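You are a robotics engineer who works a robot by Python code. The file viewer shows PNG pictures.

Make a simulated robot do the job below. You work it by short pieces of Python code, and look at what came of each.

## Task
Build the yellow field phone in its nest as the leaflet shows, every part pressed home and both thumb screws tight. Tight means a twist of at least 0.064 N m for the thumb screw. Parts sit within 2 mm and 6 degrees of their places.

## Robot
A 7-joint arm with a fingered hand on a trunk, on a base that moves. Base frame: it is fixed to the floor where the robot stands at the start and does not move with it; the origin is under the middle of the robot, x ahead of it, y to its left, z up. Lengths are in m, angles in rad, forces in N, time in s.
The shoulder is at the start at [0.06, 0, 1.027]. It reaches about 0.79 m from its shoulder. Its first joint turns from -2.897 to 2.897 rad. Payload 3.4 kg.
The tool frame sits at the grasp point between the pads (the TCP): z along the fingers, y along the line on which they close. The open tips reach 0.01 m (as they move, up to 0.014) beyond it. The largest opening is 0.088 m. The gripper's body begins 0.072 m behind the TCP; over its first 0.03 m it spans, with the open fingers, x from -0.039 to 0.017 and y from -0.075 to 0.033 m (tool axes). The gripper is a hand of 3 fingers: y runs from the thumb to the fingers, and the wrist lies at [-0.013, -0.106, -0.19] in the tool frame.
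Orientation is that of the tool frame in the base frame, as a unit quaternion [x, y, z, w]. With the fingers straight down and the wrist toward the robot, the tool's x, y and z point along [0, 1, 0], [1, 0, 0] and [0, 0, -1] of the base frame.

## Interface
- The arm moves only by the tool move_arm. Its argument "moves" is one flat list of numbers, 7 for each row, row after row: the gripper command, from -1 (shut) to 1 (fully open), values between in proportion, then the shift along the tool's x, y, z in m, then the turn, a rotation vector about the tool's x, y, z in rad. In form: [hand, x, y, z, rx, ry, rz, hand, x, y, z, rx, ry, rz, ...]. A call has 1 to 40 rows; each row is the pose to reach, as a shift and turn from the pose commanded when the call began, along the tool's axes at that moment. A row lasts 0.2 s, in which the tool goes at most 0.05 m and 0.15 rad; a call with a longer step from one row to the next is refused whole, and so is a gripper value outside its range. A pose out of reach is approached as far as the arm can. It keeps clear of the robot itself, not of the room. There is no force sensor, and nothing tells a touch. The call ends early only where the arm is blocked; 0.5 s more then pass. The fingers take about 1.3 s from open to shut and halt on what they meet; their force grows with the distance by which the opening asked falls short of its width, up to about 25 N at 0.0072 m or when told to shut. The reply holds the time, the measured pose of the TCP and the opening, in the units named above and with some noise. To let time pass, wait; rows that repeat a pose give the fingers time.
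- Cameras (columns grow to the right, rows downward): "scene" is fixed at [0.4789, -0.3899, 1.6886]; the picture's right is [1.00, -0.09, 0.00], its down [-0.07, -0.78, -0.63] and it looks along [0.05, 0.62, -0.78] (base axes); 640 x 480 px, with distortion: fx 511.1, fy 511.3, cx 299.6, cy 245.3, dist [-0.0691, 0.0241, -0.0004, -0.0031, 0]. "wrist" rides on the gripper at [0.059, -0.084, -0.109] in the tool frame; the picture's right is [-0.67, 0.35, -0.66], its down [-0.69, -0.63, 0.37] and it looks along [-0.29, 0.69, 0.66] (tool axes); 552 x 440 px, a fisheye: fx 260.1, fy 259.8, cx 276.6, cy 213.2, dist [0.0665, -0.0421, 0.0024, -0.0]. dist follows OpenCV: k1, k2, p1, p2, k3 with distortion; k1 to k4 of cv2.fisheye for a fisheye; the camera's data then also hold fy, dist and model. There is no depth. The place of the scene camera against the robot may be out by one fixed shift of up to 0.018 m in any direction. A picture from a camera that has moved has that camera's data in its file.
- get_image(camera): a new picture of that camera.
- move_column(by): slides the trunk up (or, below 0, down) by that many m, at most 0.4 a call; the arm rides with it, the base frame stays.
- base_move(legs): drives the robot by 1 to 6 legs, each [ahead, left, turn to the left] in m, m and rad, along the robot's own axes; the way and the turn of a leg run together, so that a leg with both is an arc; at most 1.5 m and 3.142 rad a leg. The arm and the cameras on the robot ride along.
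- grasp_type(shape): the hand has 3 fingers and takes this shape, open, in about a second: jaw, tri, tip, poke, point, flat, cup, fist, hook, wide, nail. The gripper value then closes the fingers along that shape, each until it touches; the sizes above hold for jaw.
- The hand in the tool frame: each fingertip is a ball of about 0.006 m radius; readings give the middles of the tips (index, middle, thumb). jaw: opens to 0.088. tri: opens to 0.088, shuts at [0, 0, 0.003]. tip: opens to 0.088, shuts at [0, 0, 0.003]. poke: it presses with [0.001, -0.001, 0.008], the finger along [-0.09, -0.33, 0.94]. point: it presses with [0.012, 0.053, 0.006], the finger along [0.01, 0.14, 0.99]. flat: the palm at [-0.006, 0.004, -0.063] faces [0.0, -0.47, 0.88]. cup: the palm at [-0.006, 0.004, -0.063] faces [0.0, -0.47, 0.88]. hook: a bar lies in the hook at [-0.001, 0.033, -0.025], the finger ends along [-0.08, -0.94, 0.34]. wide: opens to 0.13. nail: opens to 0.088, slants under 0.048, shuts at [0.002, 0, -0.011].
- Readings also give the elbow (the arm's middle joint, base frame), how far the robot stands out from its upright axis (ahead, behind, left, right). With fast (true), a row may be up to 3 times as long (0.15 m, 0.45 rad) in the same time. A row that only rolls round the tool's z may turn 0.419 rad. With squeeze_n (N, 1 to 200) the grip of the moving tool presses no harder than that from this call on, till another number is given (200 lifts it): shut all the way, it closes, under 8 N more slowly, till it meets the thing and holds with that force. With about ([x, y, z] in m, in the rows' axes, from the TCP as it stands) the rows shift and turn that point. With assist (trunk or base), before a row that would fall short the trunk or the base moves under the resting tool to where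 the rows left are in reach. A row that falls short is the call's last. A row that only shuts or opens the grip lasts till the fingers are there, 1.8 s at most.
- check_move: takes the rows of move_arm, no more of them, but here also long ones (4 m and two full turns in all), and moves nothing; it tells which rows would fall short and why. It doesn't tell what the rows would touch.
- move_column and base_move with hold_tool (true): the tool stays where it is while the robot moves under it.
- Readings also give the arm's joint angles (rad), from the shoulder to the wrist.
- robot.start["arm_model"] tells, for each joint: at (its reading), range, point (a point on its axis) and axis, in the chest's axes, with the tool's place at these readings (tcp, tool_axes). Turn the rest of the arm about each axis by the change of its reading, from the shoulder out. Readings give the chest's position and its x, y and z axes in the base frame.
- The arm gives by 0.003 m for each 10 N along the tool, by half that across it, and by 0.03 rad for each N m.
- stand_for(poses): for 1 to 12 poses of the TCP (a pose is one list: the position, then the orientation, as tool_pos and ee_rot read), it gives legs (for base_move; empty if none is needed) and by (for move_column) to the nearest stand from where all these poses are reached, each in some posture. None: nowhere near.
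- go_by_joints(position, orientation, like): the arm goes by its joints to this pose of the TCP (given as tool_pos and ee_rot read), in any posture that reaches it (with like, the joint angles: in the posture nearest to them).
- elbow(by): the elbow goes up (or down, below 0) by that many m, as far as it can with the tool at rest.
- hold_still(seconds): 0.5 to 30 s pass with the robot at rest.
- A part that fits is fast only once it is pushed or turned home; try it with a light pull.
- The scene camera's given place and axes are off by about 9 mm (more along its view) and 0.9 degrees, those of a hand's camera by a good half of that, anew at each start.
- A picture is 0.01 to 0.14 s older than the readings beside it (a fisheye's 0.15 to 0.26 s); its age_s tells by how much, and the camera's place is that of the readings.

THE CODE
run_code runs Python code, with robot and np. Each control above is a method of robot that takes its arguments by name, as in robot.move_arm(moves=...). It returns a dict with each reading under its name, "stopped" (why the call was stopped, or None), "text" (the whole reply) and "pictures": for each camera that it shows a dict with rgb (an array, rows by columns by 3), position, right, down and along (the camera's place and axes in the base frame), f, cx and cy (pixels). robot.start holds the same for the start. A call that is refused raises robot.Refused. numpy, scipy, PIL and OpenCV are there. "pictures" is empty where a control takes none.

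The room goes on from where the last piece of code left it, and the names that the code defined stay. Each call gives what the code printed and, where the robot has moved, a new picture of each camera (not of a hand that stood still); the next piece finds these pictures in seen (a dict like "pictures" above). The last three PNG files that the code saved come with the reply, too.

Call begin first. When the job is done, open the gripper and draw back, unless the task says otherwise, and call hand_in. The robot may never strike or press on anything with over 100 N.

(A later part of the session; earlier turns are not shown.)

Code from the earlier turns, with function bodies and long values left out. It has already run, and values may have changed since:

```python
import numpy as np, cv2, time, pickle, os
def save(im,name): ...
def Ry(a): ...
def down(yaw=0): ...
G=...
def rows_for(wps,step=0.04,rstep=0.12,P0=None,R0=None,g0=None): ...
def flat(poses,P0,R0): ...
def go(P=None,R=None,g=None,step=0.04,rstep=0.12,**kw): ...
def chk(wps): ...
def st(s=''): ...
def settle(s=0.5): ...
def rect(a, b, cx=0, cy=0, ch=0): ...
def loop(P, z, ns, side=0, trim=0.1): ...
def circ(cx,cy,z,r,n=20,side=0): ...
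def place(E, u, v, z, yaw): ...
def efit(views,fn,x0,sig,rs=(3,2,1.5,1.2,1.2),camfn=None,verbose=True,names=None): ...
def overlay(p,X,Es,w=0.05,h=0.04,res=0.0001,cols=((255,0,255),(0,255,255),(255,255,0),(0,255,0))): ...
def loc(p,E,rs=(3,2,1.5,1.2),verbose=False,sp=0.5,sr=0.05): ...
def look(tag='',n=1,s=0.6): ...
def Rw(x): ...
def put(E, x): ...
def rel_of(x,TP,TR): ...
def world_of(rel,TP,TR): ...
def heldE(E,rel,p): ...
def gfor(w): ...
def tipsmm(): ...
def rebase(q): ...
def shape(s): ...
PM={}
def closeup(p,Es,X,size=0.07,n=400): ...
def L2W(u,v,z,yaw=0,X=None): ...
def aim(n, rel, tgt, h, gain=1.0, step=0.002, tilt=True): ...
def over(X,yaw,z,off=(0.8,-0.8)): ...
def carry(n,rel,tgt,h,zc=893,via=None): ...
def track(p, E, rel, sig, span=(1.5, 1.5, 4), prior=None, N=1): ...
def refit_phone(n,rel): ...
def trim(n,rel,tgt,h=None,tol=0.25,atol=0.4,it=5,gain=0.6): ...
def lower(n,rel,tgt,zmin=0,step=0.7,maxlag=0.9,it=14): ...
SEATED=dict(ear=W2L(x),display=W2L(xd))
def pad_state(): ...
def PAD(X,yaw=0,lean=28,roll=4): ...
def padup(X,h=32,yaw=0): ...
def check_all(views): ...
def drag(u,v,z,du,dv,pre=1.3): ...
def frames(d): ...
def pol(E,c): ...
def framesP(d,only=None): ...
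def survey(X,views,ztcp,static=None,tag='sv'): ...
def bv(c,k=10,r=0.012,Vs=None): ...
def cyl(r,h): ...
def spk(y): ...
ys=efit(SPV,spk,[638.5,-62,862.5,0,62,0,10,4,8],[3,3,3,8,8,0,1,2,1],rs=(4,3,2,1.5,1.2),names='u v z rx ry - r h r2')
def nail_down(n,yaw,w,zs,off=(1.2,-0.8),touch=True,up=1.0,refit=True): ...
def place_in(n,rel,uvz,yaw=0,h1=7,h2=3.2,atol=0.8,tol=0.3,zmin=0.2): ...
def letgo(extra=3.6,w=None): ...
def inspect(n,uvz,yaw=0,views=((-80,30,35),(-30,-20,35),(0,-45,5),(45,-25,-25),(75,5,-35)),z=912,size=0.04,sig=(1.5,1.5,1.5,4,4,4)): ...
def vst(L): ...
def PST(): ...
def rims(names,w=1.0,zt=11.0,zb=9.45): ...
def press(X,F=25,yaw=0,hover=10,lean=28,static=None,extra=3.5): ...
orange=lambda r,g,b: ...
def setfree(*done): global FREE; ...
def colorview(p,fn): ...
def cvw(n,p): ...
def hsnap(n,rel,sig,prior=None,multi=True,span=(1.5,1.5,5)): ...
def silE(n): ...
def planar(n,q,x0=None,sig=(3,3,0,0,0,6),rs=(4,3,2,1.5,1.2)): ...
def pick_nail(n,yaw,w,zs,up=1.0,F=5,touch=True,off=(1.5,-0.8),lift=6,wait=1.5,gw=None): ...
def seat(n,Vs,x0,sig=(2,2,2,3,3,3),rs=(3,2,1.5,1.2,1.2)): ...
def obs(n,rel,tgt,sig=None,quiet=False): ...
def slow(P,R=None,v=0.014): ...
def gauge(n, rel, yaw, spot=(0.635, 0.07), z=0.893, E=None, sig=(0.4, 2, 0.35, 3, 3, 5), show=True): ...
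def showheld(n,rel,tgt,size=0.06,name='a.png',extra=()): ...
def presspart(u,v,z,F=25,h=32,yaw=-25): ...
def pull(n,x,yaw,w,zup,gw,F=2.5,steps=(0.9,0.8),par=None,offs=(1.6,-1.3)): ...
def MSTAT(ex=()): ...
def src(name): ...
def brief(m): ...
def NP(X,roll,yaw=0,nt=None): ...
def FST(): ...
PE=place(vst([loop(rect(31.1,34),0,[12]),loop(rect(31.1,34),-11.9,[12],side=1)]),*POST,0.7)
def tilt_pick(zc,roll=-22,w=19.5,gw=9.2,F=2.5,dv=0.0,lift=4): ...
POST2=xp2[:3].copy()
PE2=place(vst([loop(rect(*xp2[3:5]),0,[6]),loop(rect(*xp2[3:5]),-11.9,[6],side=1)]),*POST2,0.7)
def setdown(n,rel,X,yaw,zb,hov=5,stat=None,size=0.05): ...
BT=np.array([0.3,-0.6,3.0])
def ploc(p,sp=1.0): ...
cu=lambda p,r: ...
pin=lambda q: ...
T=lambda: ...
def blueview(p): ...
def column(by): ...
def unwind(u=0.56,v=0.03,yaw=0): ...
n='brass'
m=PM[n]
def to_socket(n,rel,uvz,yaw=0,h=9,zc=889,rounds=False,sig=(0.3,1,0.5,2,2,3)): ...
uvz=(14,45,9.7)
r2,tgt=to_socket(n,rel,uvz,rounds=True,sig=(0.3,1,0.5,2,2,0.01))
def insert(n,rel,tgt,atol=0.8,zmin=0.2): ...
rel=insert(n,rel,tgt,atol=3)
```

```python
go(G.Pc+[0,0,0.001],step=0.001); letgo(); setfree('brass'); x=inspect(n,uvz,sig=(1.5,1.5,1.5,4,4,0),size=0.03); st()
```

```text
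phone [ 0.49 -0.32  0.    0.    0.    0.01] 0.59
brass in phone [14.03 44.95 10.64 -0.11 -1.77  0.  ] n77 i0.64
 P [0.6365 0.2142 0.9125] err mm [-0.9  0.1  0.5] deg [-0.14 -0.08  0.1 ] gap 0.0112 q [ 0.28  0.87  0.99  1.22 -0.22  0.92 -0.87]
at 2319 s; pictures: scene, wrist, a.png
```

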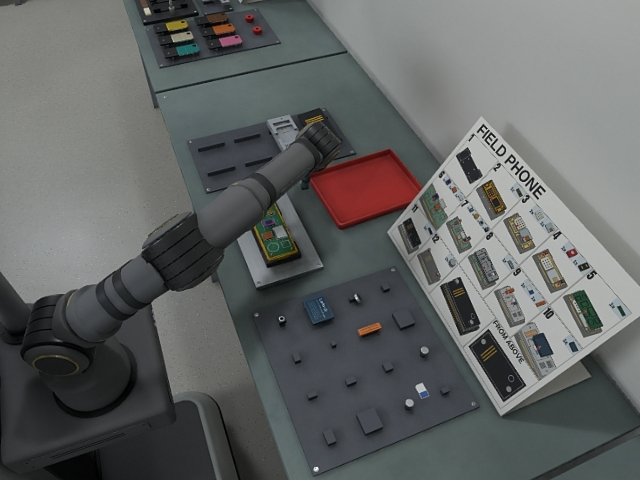

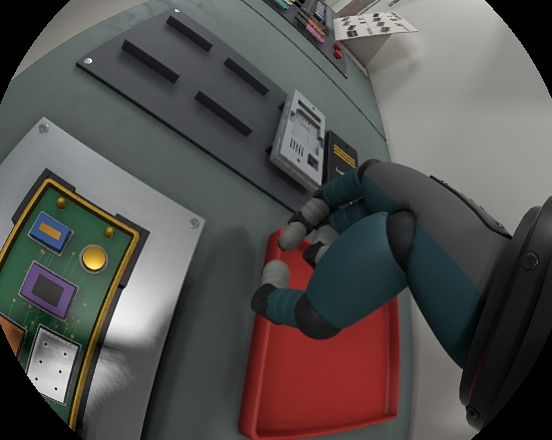

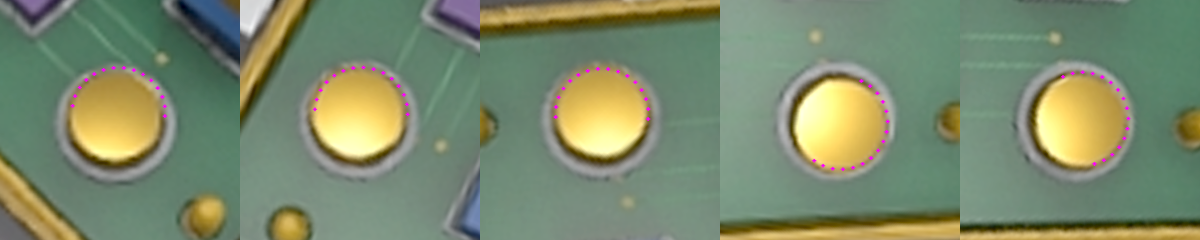

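```python
o=presspart(14,45,13.9); st()
go(G.Pc+[0,0,0.005],down(-35)); xb=L2W(14,45,9.7); pull(n,xb,-45,14,2.2,3.2,offs=(2.2,-2.2)); st()
```

```text
press (sink mm, N): [(-0.8, 5), (-1.7, 12), (-2.2, 23)] [1.1, 3.3, 3.0]
 P [0.5521 0.1822 0.9236] err mm [0.7 0.2 1. ] deg [ 0.18 -0.01 -0.03] gap 0.0001 q [-0.69  0.26  0.19  2.05 -1.45  1.1   2.27]
brass hand up 0.50 board there up 0.48 [-0.06  0.19 -1.59] 0.0069
brass hand up 1.03 board there up 0.50 [ 0.23  0.22 -0.39] 0.0069
 P [0.5538 0.1787 0.8997] err mm [ 0.3 -1.4 -0.9] deg [ 0.2  -0.3  -0.03] gap 0.0097 q [-0.55  0.39  0.2   1.67 -0.79  1.17  1.87]
at 2355 s; pictures: scene, wrist
```

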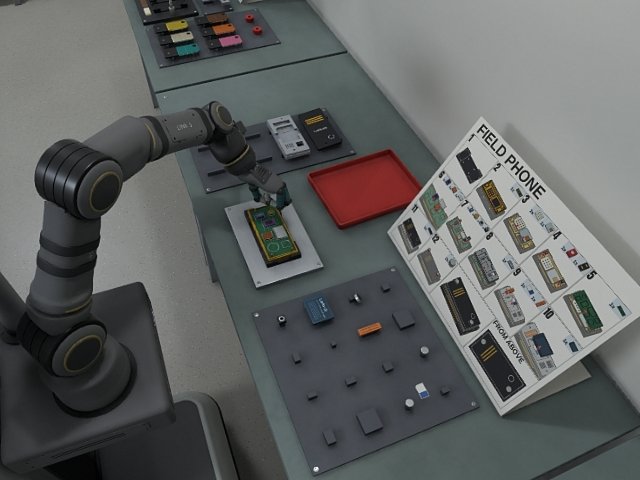

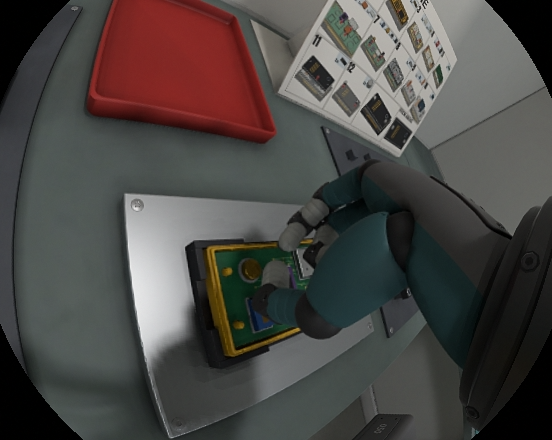

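```python
def pull2(x,yaw,w,zup,gw,F=2.5,lift=2.2,offs=(2.2,-2.2),s=0.04):
    shape('nail'); go(*over(x,yaw,x[2]+30,offs),g=gfor(w/1000)); go(*over(x,yaw,x[2]+10,offs),step=0.008); p=look(); rebase(loc(p,PST()))
    go(*over(x,yaw,x[2]-3.9+zup+2,offs),step=0.003); p=look(); rebase(loc(p,PST())); go(*over(x,yaw,x[2]-3.9+zup,offs),step=0.002)
    go(g=gfor(gw/1000),squeeze_n=F); p0=look(n=2); g0=G.gap
    go(G.Pc+[0,0,lift/1000],step=0.001); p1=look(n=2); print('gap',g0,G.gap,'hand up %.2f'%((p1['TP']-p0['TP'])[2]*1000))
    go(G.Pc-[0,0,lift/1000+0.0002],step=0.001); letgo()
    p1=dict(p1)
    for k in ('position','right','down','along'): p1[k]=p0[k]
    X=x[:3]/1000; A=overlay(p0,X,[],s*1.5,s*1.5,s*1.5/400); B=overlay(p1,X,[],s*1.5,s*1.5,s*1.5/400)
    D=np.clip(128+3*(B.astype(float)-A),0,255); save(np.hstack([A,B,D]),'a.png')
pull2(xb,-45,14,2.2,3.2)
```

```text
gap 0.0089 0.0087 hand up 1.76
at 2369 s; pictures: scene, wrist, a.png
```

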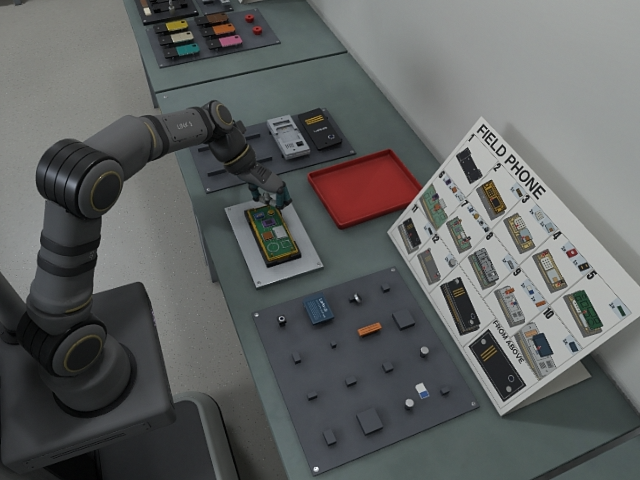

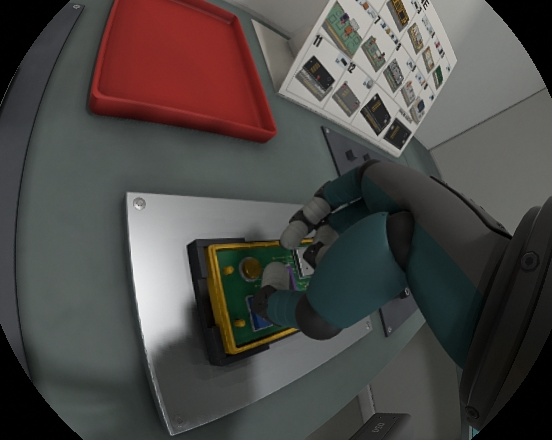

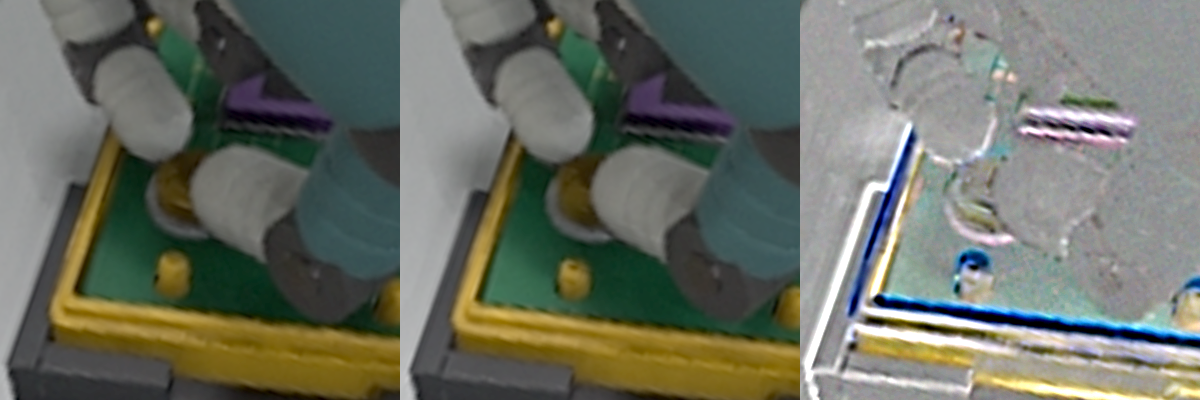

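```python
SEATED['brass']=xb
n='camera'; m=PM[n]; m['sz']=0.034; G.area='mat'
go(G.Pc+[0,0,0.015]); go(*over(m['x'],1,915))
def pick_nail2(n,yaw,w,zs,up,F,off,gw,lift=3.5,wait=3):
    # as pick_nail, but hovers high enough for tall parts
    return pick_nail(n,yaw,w,zs,up=up,F=F,off=off,gw=gw,lift=lift,wait=wait)
st()
rel=pick_nail(n,1,16.0,865.7+4,up=2.1,F=2.5,off=(2.2,-2.0),gw=5.2,lift=3.5,wait=3); st()
```

```text
P [ 0.4929 -0.0603  0.9142] err mm [ 0.4  1.7 -0.8] deg [0.02 0.16 0.13] gap 0.0135 q [-0.49 -0.35 -0.61  2.4  -0.22  0.4   0.  ]
camera=491.66 v=-60.95 z=866.60 rx=0.00 ry=0.00 yaw=1.34 | n 50 med 0.20 inl 0.78 maxsd 0.51
TCP err [0.4 0.2 0.2] rel0 [-2.4  2.  -2.4  0.  -0.2  0.2] [[2.2, 13.6, -11.7], [2.7, -15.1, -11.9]]
2382.7 0.0109 rel [-0.2  2.  -2.4  0.2 -0.7 -0.7] n36 i0.89
2384.1 0.0113 rel [-0.2  1.7 -2.5 -2.1 -0.8 -0.3] n37 i0.92
2387.6 0.0104 rel [-0.3  1.  -2.7 -3.9 -1.1  3. ] n30 i0.83
 P [ 0.4938 -0.063   0.8717] err mm [ 0.1  0.1 -0.4] deg [ 0.04  0.32 -0.03] gap 0.0104 q [-0.58 -0.24 -0.74  2.46 -0.14  0.23 -0.09]
at 2388 s; pictures: scene, wrist, a.png
```

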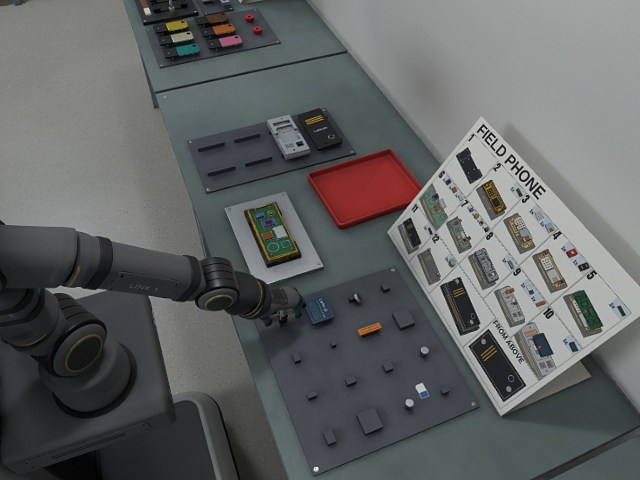

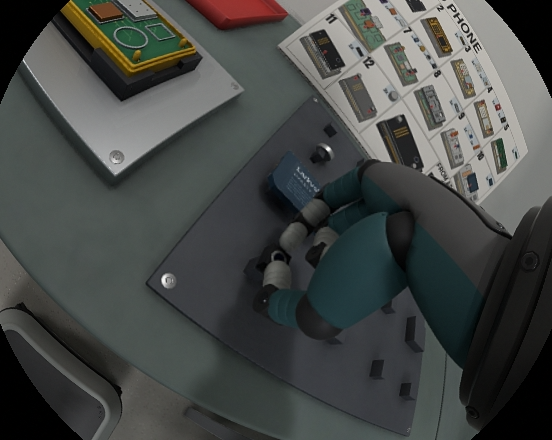

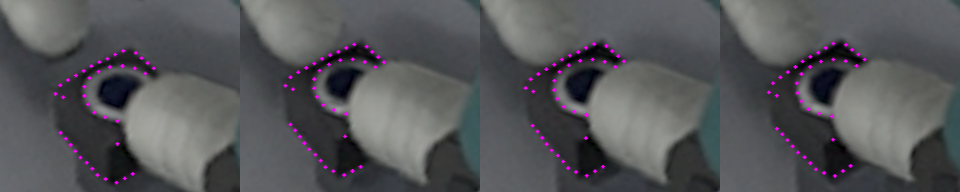

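```python
G.T=[]
for k in range(2):
    rel=hsnap(n,rel,(0.3,1,0.5,2,2,3),m['anchor'],span=(0.5,0.5,2)); print(tipsmm()[::2])
    if k==0: settle(1.0)
save(np.hstack([cv2.resize(t,None,fx=1.8,fy=1.8) for t in G.T]),'a.png')
```

```text
2388.1 0.0105 rel [-0.3  0.8 -2.8 -5.2 -1.2  3. ] n29 i0.83
[[1.7, 11.5, -11.2], [2.1, -11.2, -12.0]]
2389.6 0.0096 rel [-0.4  1.1 -3.1 -5.1  0.   1. ] n31 i0.81
[[2.8, 11.0, -10.2], [2.1, -11.2, -12.0]]
at 2390 s; pictures: scene, wrist, a.png
```

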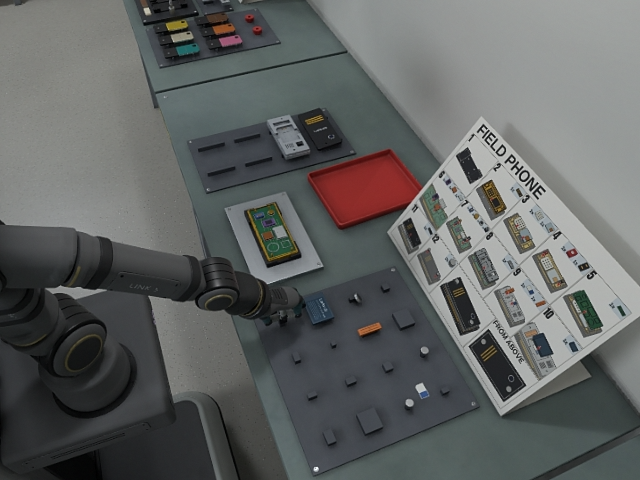

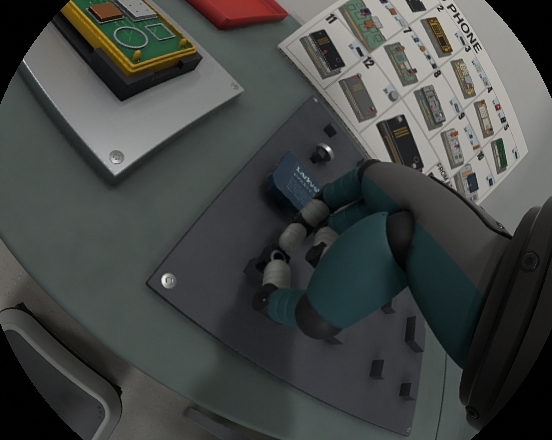

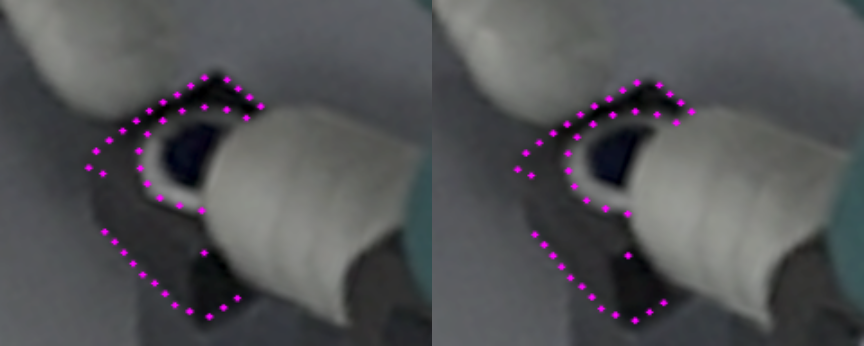

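```python
G.T=[]
for k in range(3):
    settle(1.0); rel=hsnap(n,rel,(0.3,1,0.5,2,2,3),m['anchor'],span=(0.5,0.5,2))
    if G.gap<0.008: break
save(np.hstack([cv2.resize(t,None,fx=1.5,fy=1.5) for t in G.T]),'a.png')
```

```text
2391.1 0.0096 rel [-0.5  1.  -3.1 -5.2  1.   0.9] n31 i0.81
2392.6 0.0089 rel [-0.3  1.7 -2.9 -5.4  0.7  2.6] n20 i0.80
2394.1 0.0089 rel [-0.3  1.7 -2.9 -5.2  0.9  2.7] n20 i0.75
at 2394 s; pictures: scene, wrist, a.png
```

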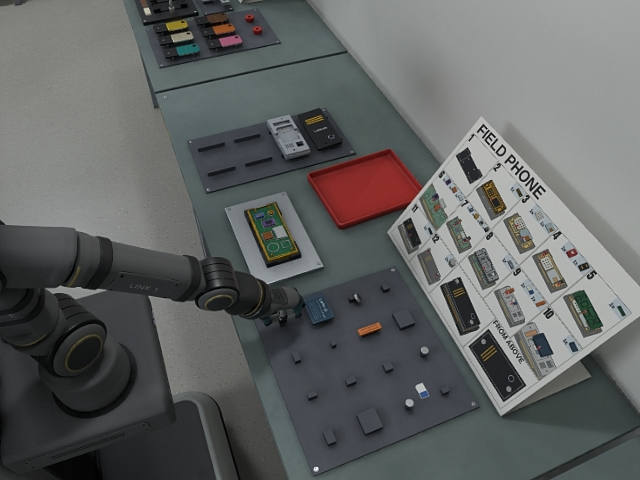

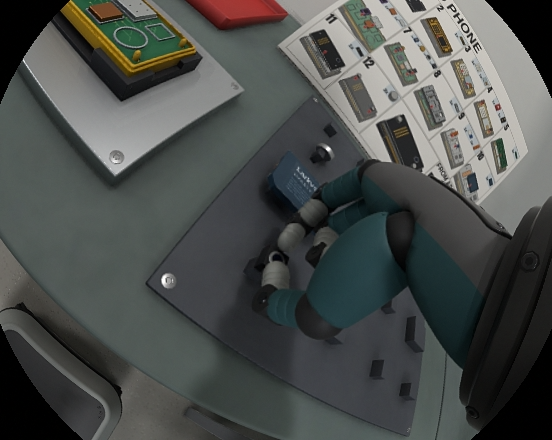

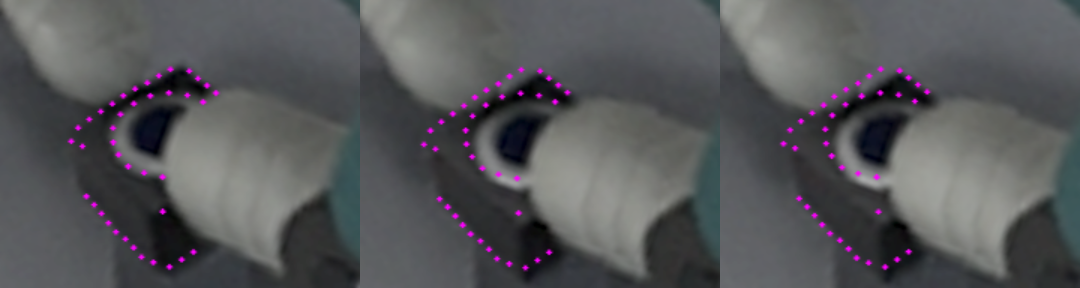

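```python
def track3(p,E,rel,sig,zs=(-1.2,-0.6,0),span=(1,1,3),rx=(0,)):
    b=None
    for dz_ in zs:
      for r_ in rx:
        r=rel+[0,0,dz_,r_,0,0]; y=track(p,E,r,sig,span); s=G.fit['n']*G.fit['inl']
        if b is None or s>b[0]: b=(s,y)
    return b[1],b[0]
G.T=[]
for k in range(2):
    p=look(n=2,s=0.5 if k==0 else 3); r,s=track3(p,m['L_'],np.array([-0.5,1,-3.1,-5,0,1]),(0.5,0.7,0.7,3,3,3)); print(G.gap,r.round(2),s,tipsmm()[::2])
    G.T.append(closeup(p,[heldE(m['L_'],r,p)],p['TP']+p['TR']@[0,0,-0.003],0.034,440))
save(np.hstack(G.T),'a.png')
```

```text
0.0089 [-1.2   1.33 -3.48 -5.34 -0.48  2.37] 32.0 [[3.5, 9.6, -9.7], [2.7, -12.9, -10.8]]
0.0094 [-0.76  1.69 -3.03 -5.39 -0.03 -0.24] 31.0 [[2.8, 11.0, -10.8], [2.7, -12.9, -10.8]]
at 2398 s; pictures: scene, wrist, a.png
```

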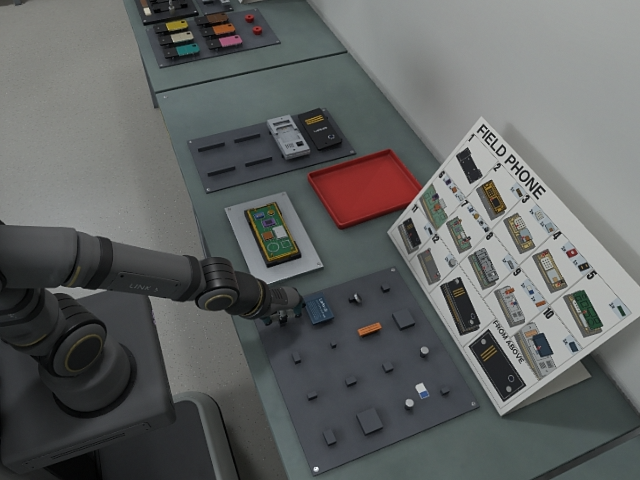

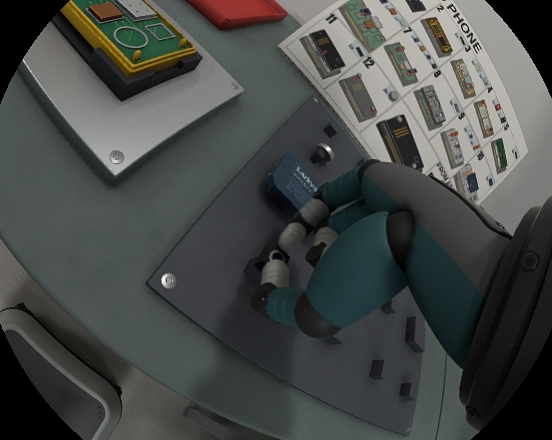

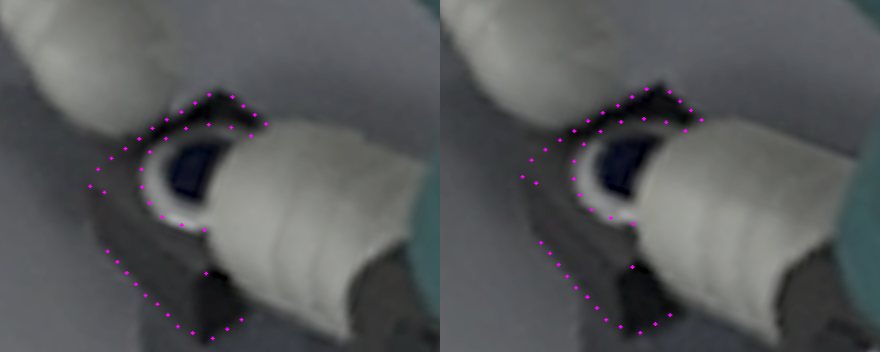

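```python
rel=np.array([-0.9,1.5,-3.2,-5.3,-0.2,0.8]); m['anchor']=(rel[0],rel[2]); uvz=(14,-44,9.7)
r2,tgt=to_socket(n,rel,uvz,h=8,zc=886); st()
```

```text
2402.1 0.01 rel [-0.8  1.5 -2.9 -7.  -0.1 -0.1] n31 i0.81
phone [ 0.59 -0.34  0.    0.    0.    0.1 ] n 152 inl 0.72
loc i0.79 | off [0.36 0.28 8.18 0.22 0.01 0.07] lag 0.2 0.01
 P [0.5558 0.0927 0.8897] err mm [-0.2  0.  -0. ] deg [-0.08  0.02 -0.04] gap 0.01 q [-0.56  0.05 -0.27  2.17 -0.29  0.3   0.57]
at 2403 s; pictures: scene, wrist, a.png
```

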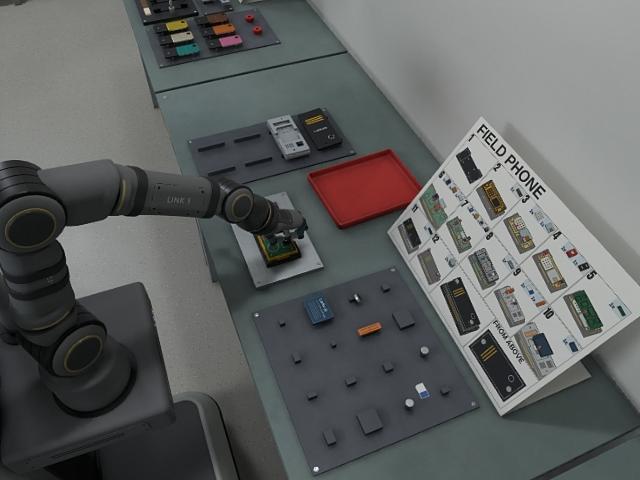

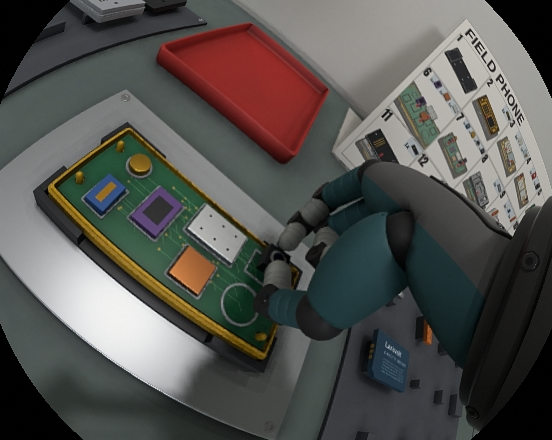

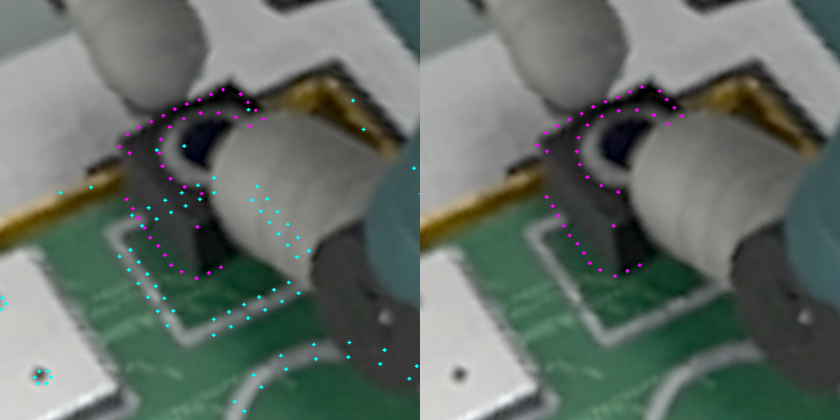

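```python
rel=r2.copy(); rel=obs(n,rel,tgt)
rel=aim(n,rel,tgt,4.0,step=0.003)
r=track(G.q_,m['L_'],rel,(0.3,1,0.4,2,2,3),(0.5,0.5,2),(rel[0],rel[2])); print(r.round(2),G.fit['n'],G.fit['inl'])
if G.fit['inl']>0.7: rel=(r+rel)/2
rel=obs(n,rel,tgt); rel=aim(n,rel,tgt,2.8,0.7); rel=trim(n,rel,tgt,atol=0.8,tol=0.3,it=4)
rel,lag=lower(n,rel,tgt,step=0.7,maxlag=1.1,zmin=0.2,it=8)
q=G.q_; s=0.04; X=tgt[:3]/1000+[0,0,0.004]
save(np.hstack([overlay(q,X,[],s,s,s/420),overlay(q,X,[put(PM[n]['E'],tgt)],s,s,s/420)]),'a.png')
```

```text
loc i0.78 | off [ 0.45  0.25  8.47 -1.45  0.12 -0.83] lag 0.0 0.01
loc i0.78 | off [ 0.53  0.03  4.14  0.1  -0.02 -0.22] lag 0.1 0.0096
[-0.73  1.32 -2.8  -7.5  -0.94  0.82] 31 0.8387096774193549
loc i0.80 | off [ 0.57 -0.04  4.21 -0.16 -0.45  0.22] lag 0.2 0.0096
loc i0.77 | off [ 0.05  0.64  2.88 -0.03 -0.03  0.23] lag 0.2 0.0096
loc i0.81 | off [-0.53 -0.24  2.41 -0.01 -0.05  0.25] lag -0.2 0.0096
loc i0.80 | off [ 0.05  0.03  2.14 -0.01 -0.05  0.25] lag -0.5 0.0096
loc i0.81 | off [ 0.05  0.02  2.15 -0.   -0.05  0.25] lag 0.2 0.0096
loc i0.74 | off [ 0.22 -0.47  0.97 -0.09 -0.04  0.2 ] lag -0.3 0.0096
loc i0.76 | off [-0.2   0.13  0.63 -0.07 -0.04  0.2 ] lag 0.1 0.0096
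loc i0.76 | off [ 0.3   0.35 -0.08 -0.06 -0.05  0.21] lag 0.1 0.0098
at 2415 s; pictures: scene, wrist, a.png
```

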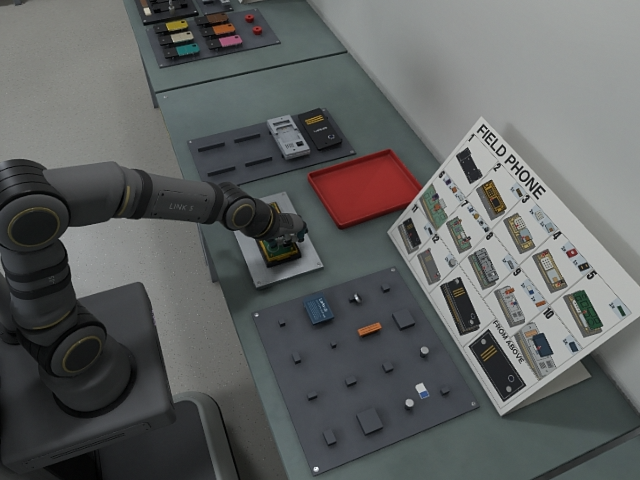

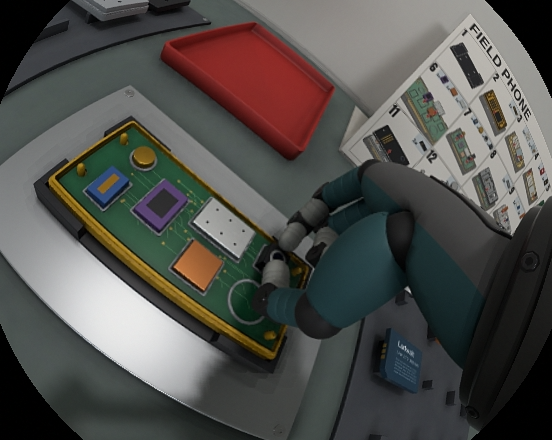

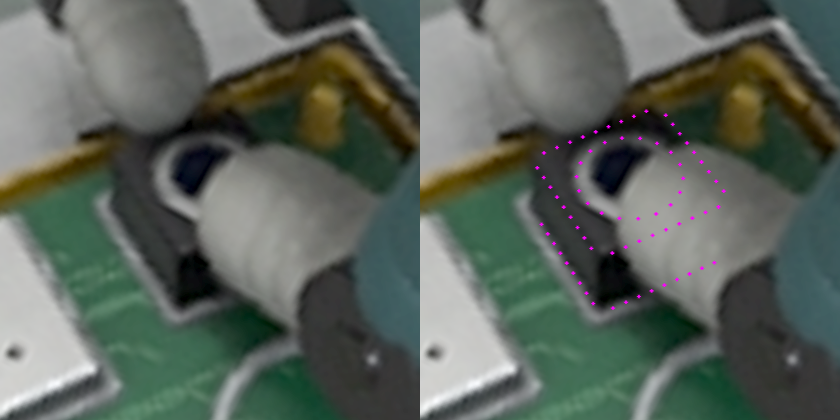

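```python
letgo(); setfree('camera'); x=inspect(n,uvz,size=0.035,z=915); st()
```

```text
phone [ 0.55 -0.62  0.    0.    0.    0.16] 0.6
camera in phone [ 14.67 -44.28  10.01  -1.42  -1.81  -0.11] n189 i0.75
 P [0.5406 0.0369 0.9169] err mm [-0.3  0.7  1.9] deg [ 0.12  0.11 -0.41] gap 0.0133 q [-0.99  0.35 -0.66  1.76 -0.44  1.26  1.92]
at 2432 s; pictures: scene, wrist, a.png
```

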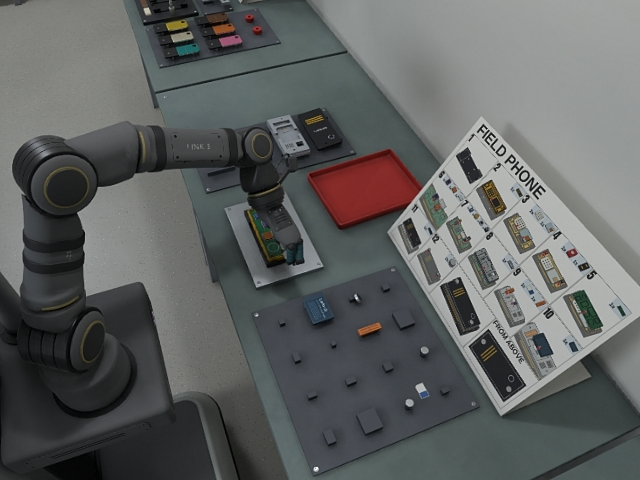

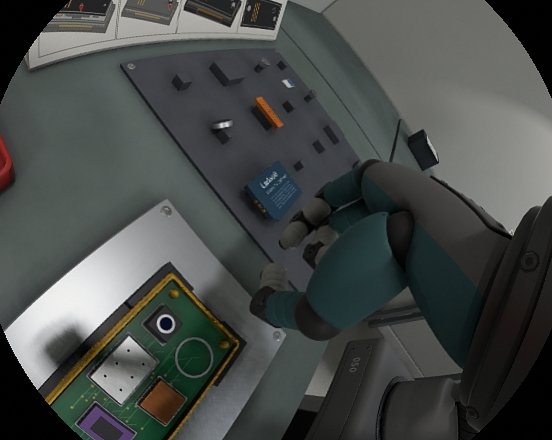

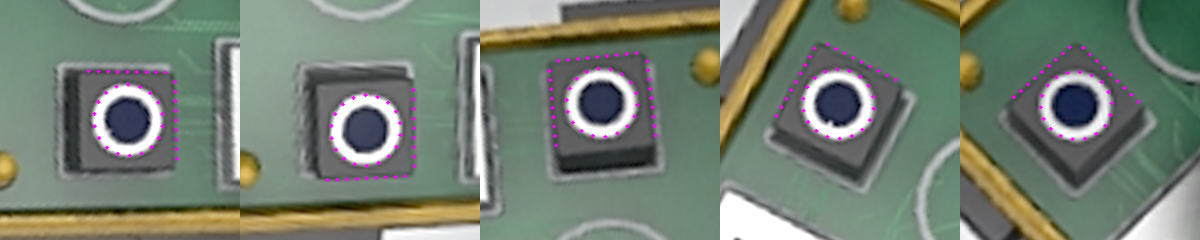

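```python
o=presspart(14.3,-44.1,18.6); st()
go(G.Pc+[0,0,0.005],down(-10)); xb=L2W(14.3,-44.1,9.7); pull2(xb,1,16,6.6,5.2,offs=(2.2,-2.0),s=0.05); st()
```

```text
press (sink mm, N): [(-1.4, 3), (-0.6, 18), (-0.6, 25)] [2.4, 1.5, 3.3]
 P [0.5541 0.0906 0.9272] err mm [ 1.2 -2.  -0.1] deg [ 0.29 -0.06  0.16] gap 0.0001 q [-1.13  0.04 -0.48  2.3  -1.57  0.89  2.31]
gap 0.0101 0.01 hand up 1.84
 P [0.5563 0.0908 0.9044] err mm [-0.7 -0.8 -0.6] deg [-0.04 -0.32 -0.19] gap 0.0142 q [-0.97  0.04 -0.64  2.12 -0.44  0.4   0.68]
at 2465 s; pictures: scene, wrist, a.png
```

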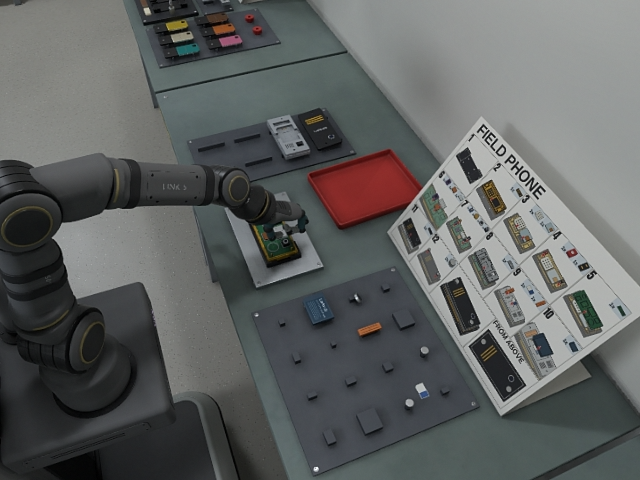

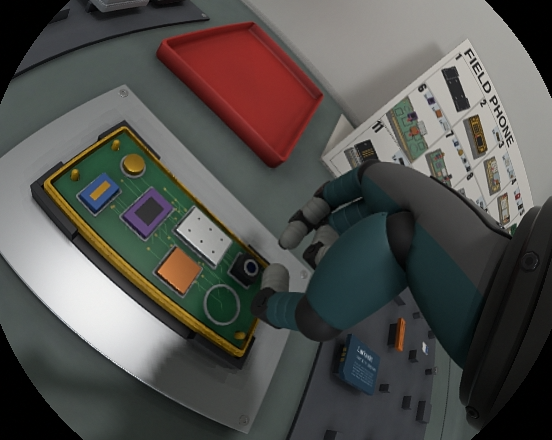

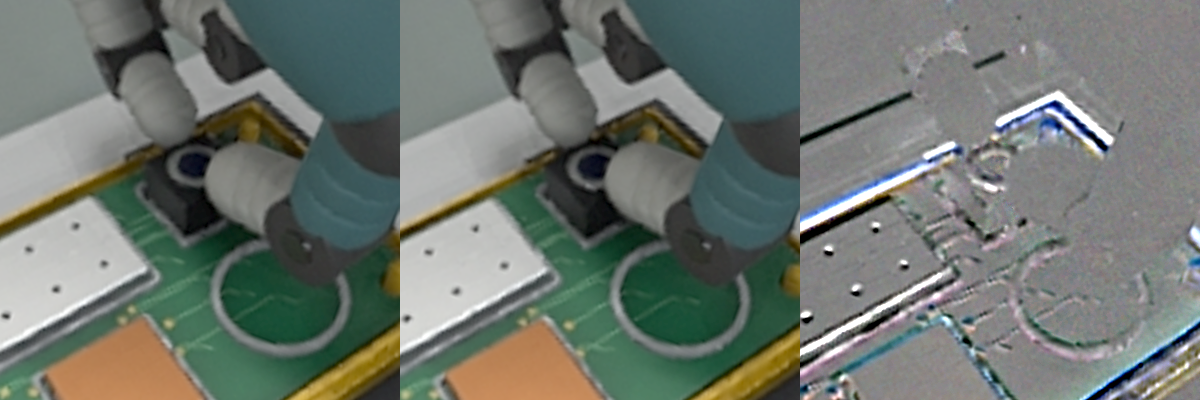

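```python
SEATED['camera']=xb; G.area='mat'
import dis
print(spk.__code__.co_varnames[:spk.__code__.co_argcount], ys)
go(G.Pc+[0,0,0.015]); SP=np.array([640,-63.2,862.5])
PV=survey(SP[:2],((-70,35,35),(-30,-10,40),(0,-45,5),(40,-25,-30),(70,20,-40)),905,MSTAT())
E=spk(ys) if spk.__code__.co_argcount==1 else None
print(None if E is None else (E.shape,E[:2,:3]))
save(np.hstack([overlay(q,SP/1000,[E] if E is not None else [],0.045,0.045,0.045/260) for q in PV]),'a.png')
```

```text
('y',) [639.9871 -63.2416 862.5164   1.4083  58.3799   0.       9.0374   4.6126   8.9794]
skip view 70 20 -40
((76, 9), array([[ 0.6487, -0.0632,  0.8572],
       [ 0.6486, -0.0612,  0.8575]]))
at 2477 s; pictures: scene, wrist, a.png
```

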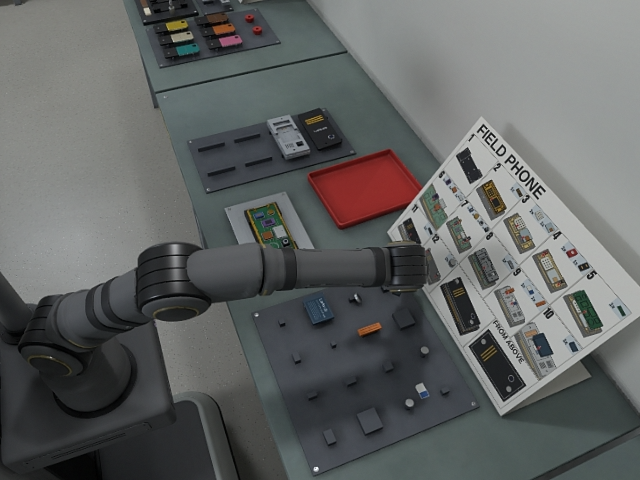

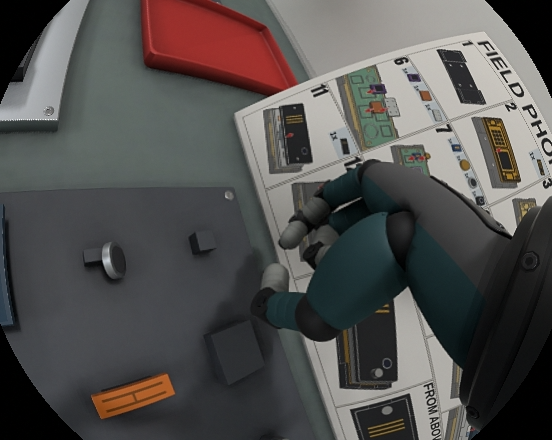

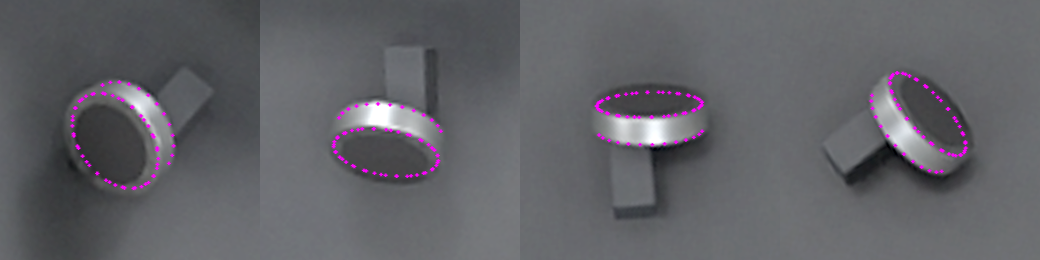

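```python
def spkE(r,t,ri): return vst([circ(0,0,t,r,28),circ(0,0,0,r,28,side=1),circ(0,0,t+0.1,ri,24)])
fn=lambda y: put(spkE(*y[6:9]),y[:6])
y=np.r_[ys[:6],9.8,4.3,7.3]
y=efit(PV,fn,y,[1,1,1,3,3,0,0.3,0.5,1.0],rs=(2.5,2,1.5,1.2,1.2),names='u v z rx ry yaw r t ri')
xp3=efit(PV,lambda x:place(loop(rect(x[3],x[4]),0,[0,6,6,6]),x[0],x[1],x[2],0.7),[633,-59.5,866.2,12,7],[0.01,2,0.5,2,2],rs=(4,3,2,1.5,1.2),names='u v z a b')
PE3=place(loop(rect(*xp3[3:5]),0,[0,6,6,6]),*xp3[:3],0.7)
save(np.hstack([overlay(q,SP/1000,[fn(y),PE3],0.04,0.04,0.04/300) for q in PV]),'a.png')
print('lowest',(fn(y)[:,2]*1000).min())
```

```text
u=640.78 v=-63.43 z=862.06 rx=1.51 ry=54.52 yaw=0.00 r=9.70 t=4.76 ri=7.47 | n 242 med 0.16 inl 0.79 maxsd 0.28
u=633.00 v=-59.76 z=866.01 a=14.03 b=6.80 | n 66 med 0.18 inl 0.80 maxsd 0.14
lowest 854.1546284087152
at 2477 s; pictures: a.png
```

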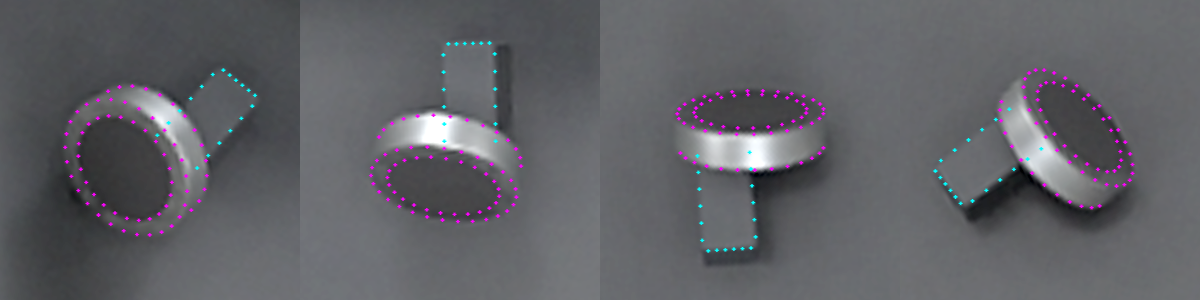

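```python
n='speaker'; PM[n]=m={'E':spkE(*y[6:9]),'x':y[:6].copy(),'d':[19.4,19.4,4.76],'h':4.76,'sz':0.04}
E_=vst([PE,PE2,PE3]).copy(); E_[:,:3]*=1000; PM['posts']['E']=E_
def NV(X,lean,nt=None):
    R=Ry(lean)@down(-90); return (np.array(X[:3],float)-R@(BT if nt is None else np.array(nt)))/1000,R
C=y[:3]+Rw(y[:6])@[0,0,2.38]+[0,0,0.25]; print(C)
D=np.r_[POST2[:2],866.2+2.38]
go([G.Pc[0]-0.03,G.Pc[1],0.915]); shape('tip'); go(g=gfor(0.027))
print(chk([(*NV(C+[0,0,45],0),G.grip),(*NV(C+[0,0,30],27),G.grip),(*NV(C,27),G.grip),(*NV(C+[0,0,20],27),G.grip),(*NV(D+[0,0,20],-27.5),G.grip),(*NV(D,-27.5),G.grip)])[:300])
go(*NV(C+[0,0,45],0)); go(*NV(C+[0,0,30],27)); go(*NV(C+[0,0,12],27),step=0.008)
p=look(n=2); q=ploc(p); print(G.fit['n'],G.fit['inl'],(q['TP']-G.Pc)*1000); rebase(q)
save(overlay(q,C/1000,[put(m['E'],m['x']),MSTAT((n,))],0.06,0.06,0.06/480),'a.png'); st()
```

```text
[642.7192 -63.4793 863.686 ]
would fall short: row 8 (row 8: joint 6 at its end (1 is at the shoulder); short by 0.02 m and 0.0 rad; another posture of the arm reaches the last pose; with assist the robot looks for a place from which the rows are in reach)
fingertips at the last pose, as now bent (base frame): [[0.669, -0.049, 
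214 0.794392523364486 [-0.9937 -0.5026  0.6469]
 P [ 0.6424 -0.0653  0.8777] err mm [-0.4 -0.7 -1.4] deg [-0.1   0.08  0.02] gap 0.0279 q [-0.25  1.25 -0.62  0.41 -0.1   1.92  1.32]
at 2489 s; pictures: scene, wrist, a.png
```

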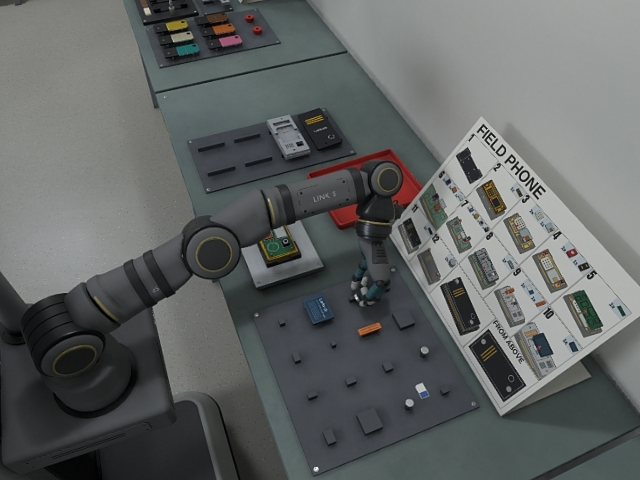

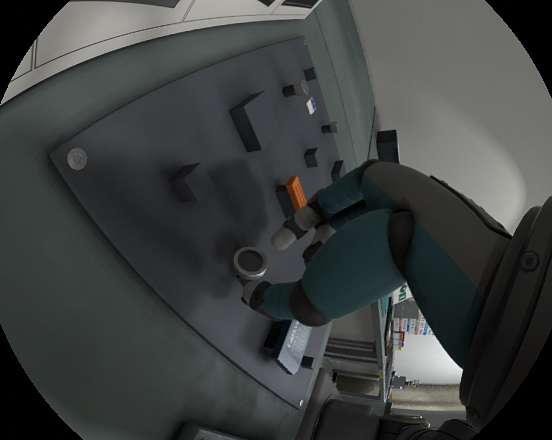

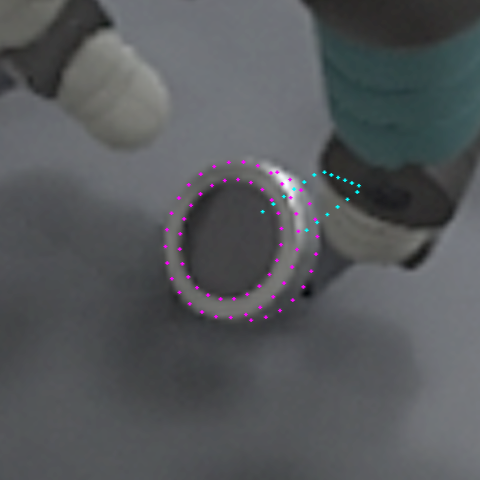

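```python
def chk2(wps,step=0.03,rstep=0.12):
    poses=rows_for(wps,step,rstep); t=robot.check_move(moves=flat(poses[:40],G.Pc,G.Rc))['text']; return len(poses),t.split('\n')[0][:330]
print(chk2([(*NV(C,27),G.grip)]))
wp=[(*NV(C,27),G.grip),(*NV(C+[3,0,6],27),G.grip),(*NV(np.r_[C[:2]+[3,0],885],10),G.grip),(*NV(np.r_[C[:2],885],-27.5),G.grip),(*NV(np.r_[D[:2],885],-27.5),G.grip),(*NV(D,-27.5),G.grip)]
print(chk2(wp))
```

```text
(1, 'every row is in reach')
(17, 'would fall short: row 1, 2 (row 1: the arm is stretched; short by 0.004 m and 0.017 rad; another posture of the arm reaches the last pose; with assist the robot looks for a place from which the rows are in reach)')
at 2489 s; pictures: scene, wrist
```

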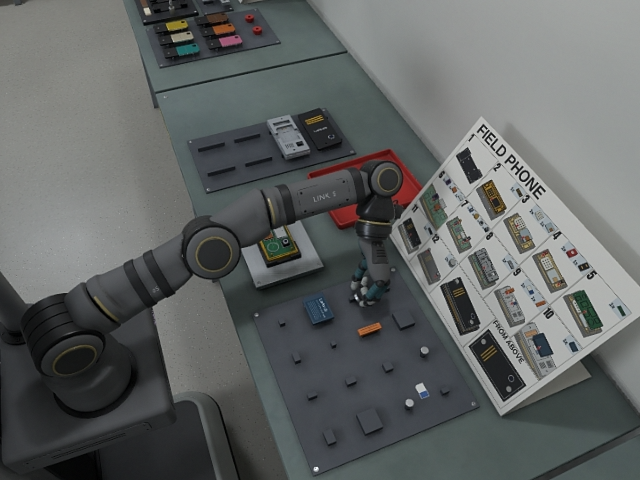

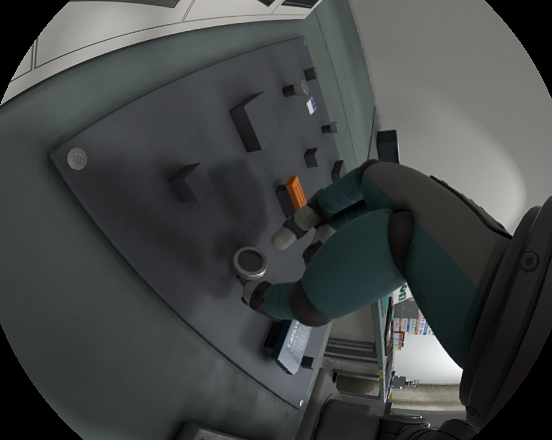

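```python
LE=19; C[2]=863.95
go(*NV(C+[0,0,12],LE),step=0.005,rstep=0.05)
wp=[(*NV(C,LE),G.grip),(*NV(C+[2,0,6],LE),G.grip),(*NV(np.r_[C[:2]+[2,0],885],0),G.grip),(*NV(np.r_[C[:2],885],LE-54.5),G.grip),(*NV(np.r_[D[:2],885],LE-54.5),G.grip),(*NV(D,LE-54.5),G.grip)]
r_=chk2(wp); print(r_); assert 'every' in r_[1]
p=look(); q=ploc(p); rebase(q)
go(*NV(C+[0,0,3.5],LE),step=0.003); p=look(); q=ploc(p); rebase(q)
P,R=NV(C,LE); go(P,R,step=0.0015)
for k in range(4):
    p=look(); q=ploc(p); e=(q['TP']-P)*1000; print(e.round(2),G.fit['n'],round(G.fit['inl'],2),tipsmm()[::2],((G.P-G.Pc)*1000).round(1))
    if abs(e[2])<0.4 and np.abs(e[:2]).max()<0.6: break
    if k<3: go(G.Pc-0.6*e/1000,step=0.001)
rel0=rel_of(m['x'],q['TP'],q['TR']); print(rel0.round(1))
G.T=[cu(q,rel0)]
go(g=gfor(0.013),squeeze_n=2.5); p=look(s=0.5); print(G.gap,tipsmm()[::2]); G.T.append(cu(p,rel0))
go(G.Pc+[0.001,0,0.003],step=0.003); p=look(s=0.5); print(G.gap,tipsmm()[::2]); G.T.append(cu(p,rel0))
save(np.hstack(G.T),'a.png')
```

```text
(17, 'every row is in reach')
[ 0.66 -0.11  0.07] 182 0.87 [[0.4, 19.4, 2.8], [-0.7, -19.4, 2.3]] [ 1.  -0.5 -0.3]
[ 0.66 -0.1   0.1 ] 182 0.86 [[0.4, 19.4, 2.8], [-0.7, -19.4, 2.3]] [ 1.4 -0.5 -0.1]
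[-0.65 -0.22  0.18] 190 0.79 [[0.4, 19.4, 2.8], [-0.7, -19.4, 2.3]] [-0.6 -2.   1. ]
[ 0.1  -0.88 -0.24] 180 0.83 [[0.4, 19.4, 2.8], [-0.7, -19.4, 2.3]] [ 1.4 -1.4 -0.8]
[ -1.5  -1.1  -5.2 -35.6   1.3  90.2]
0.0183 [[0.5, 13.2, 3.1], [0.1, -16.1, 2.5]]
0.0183 [[0.5, 13.2, 3.1], [0.1, -16.1, 2.5]]
at 2501 s; pictures: scene, wrist, a.png
```

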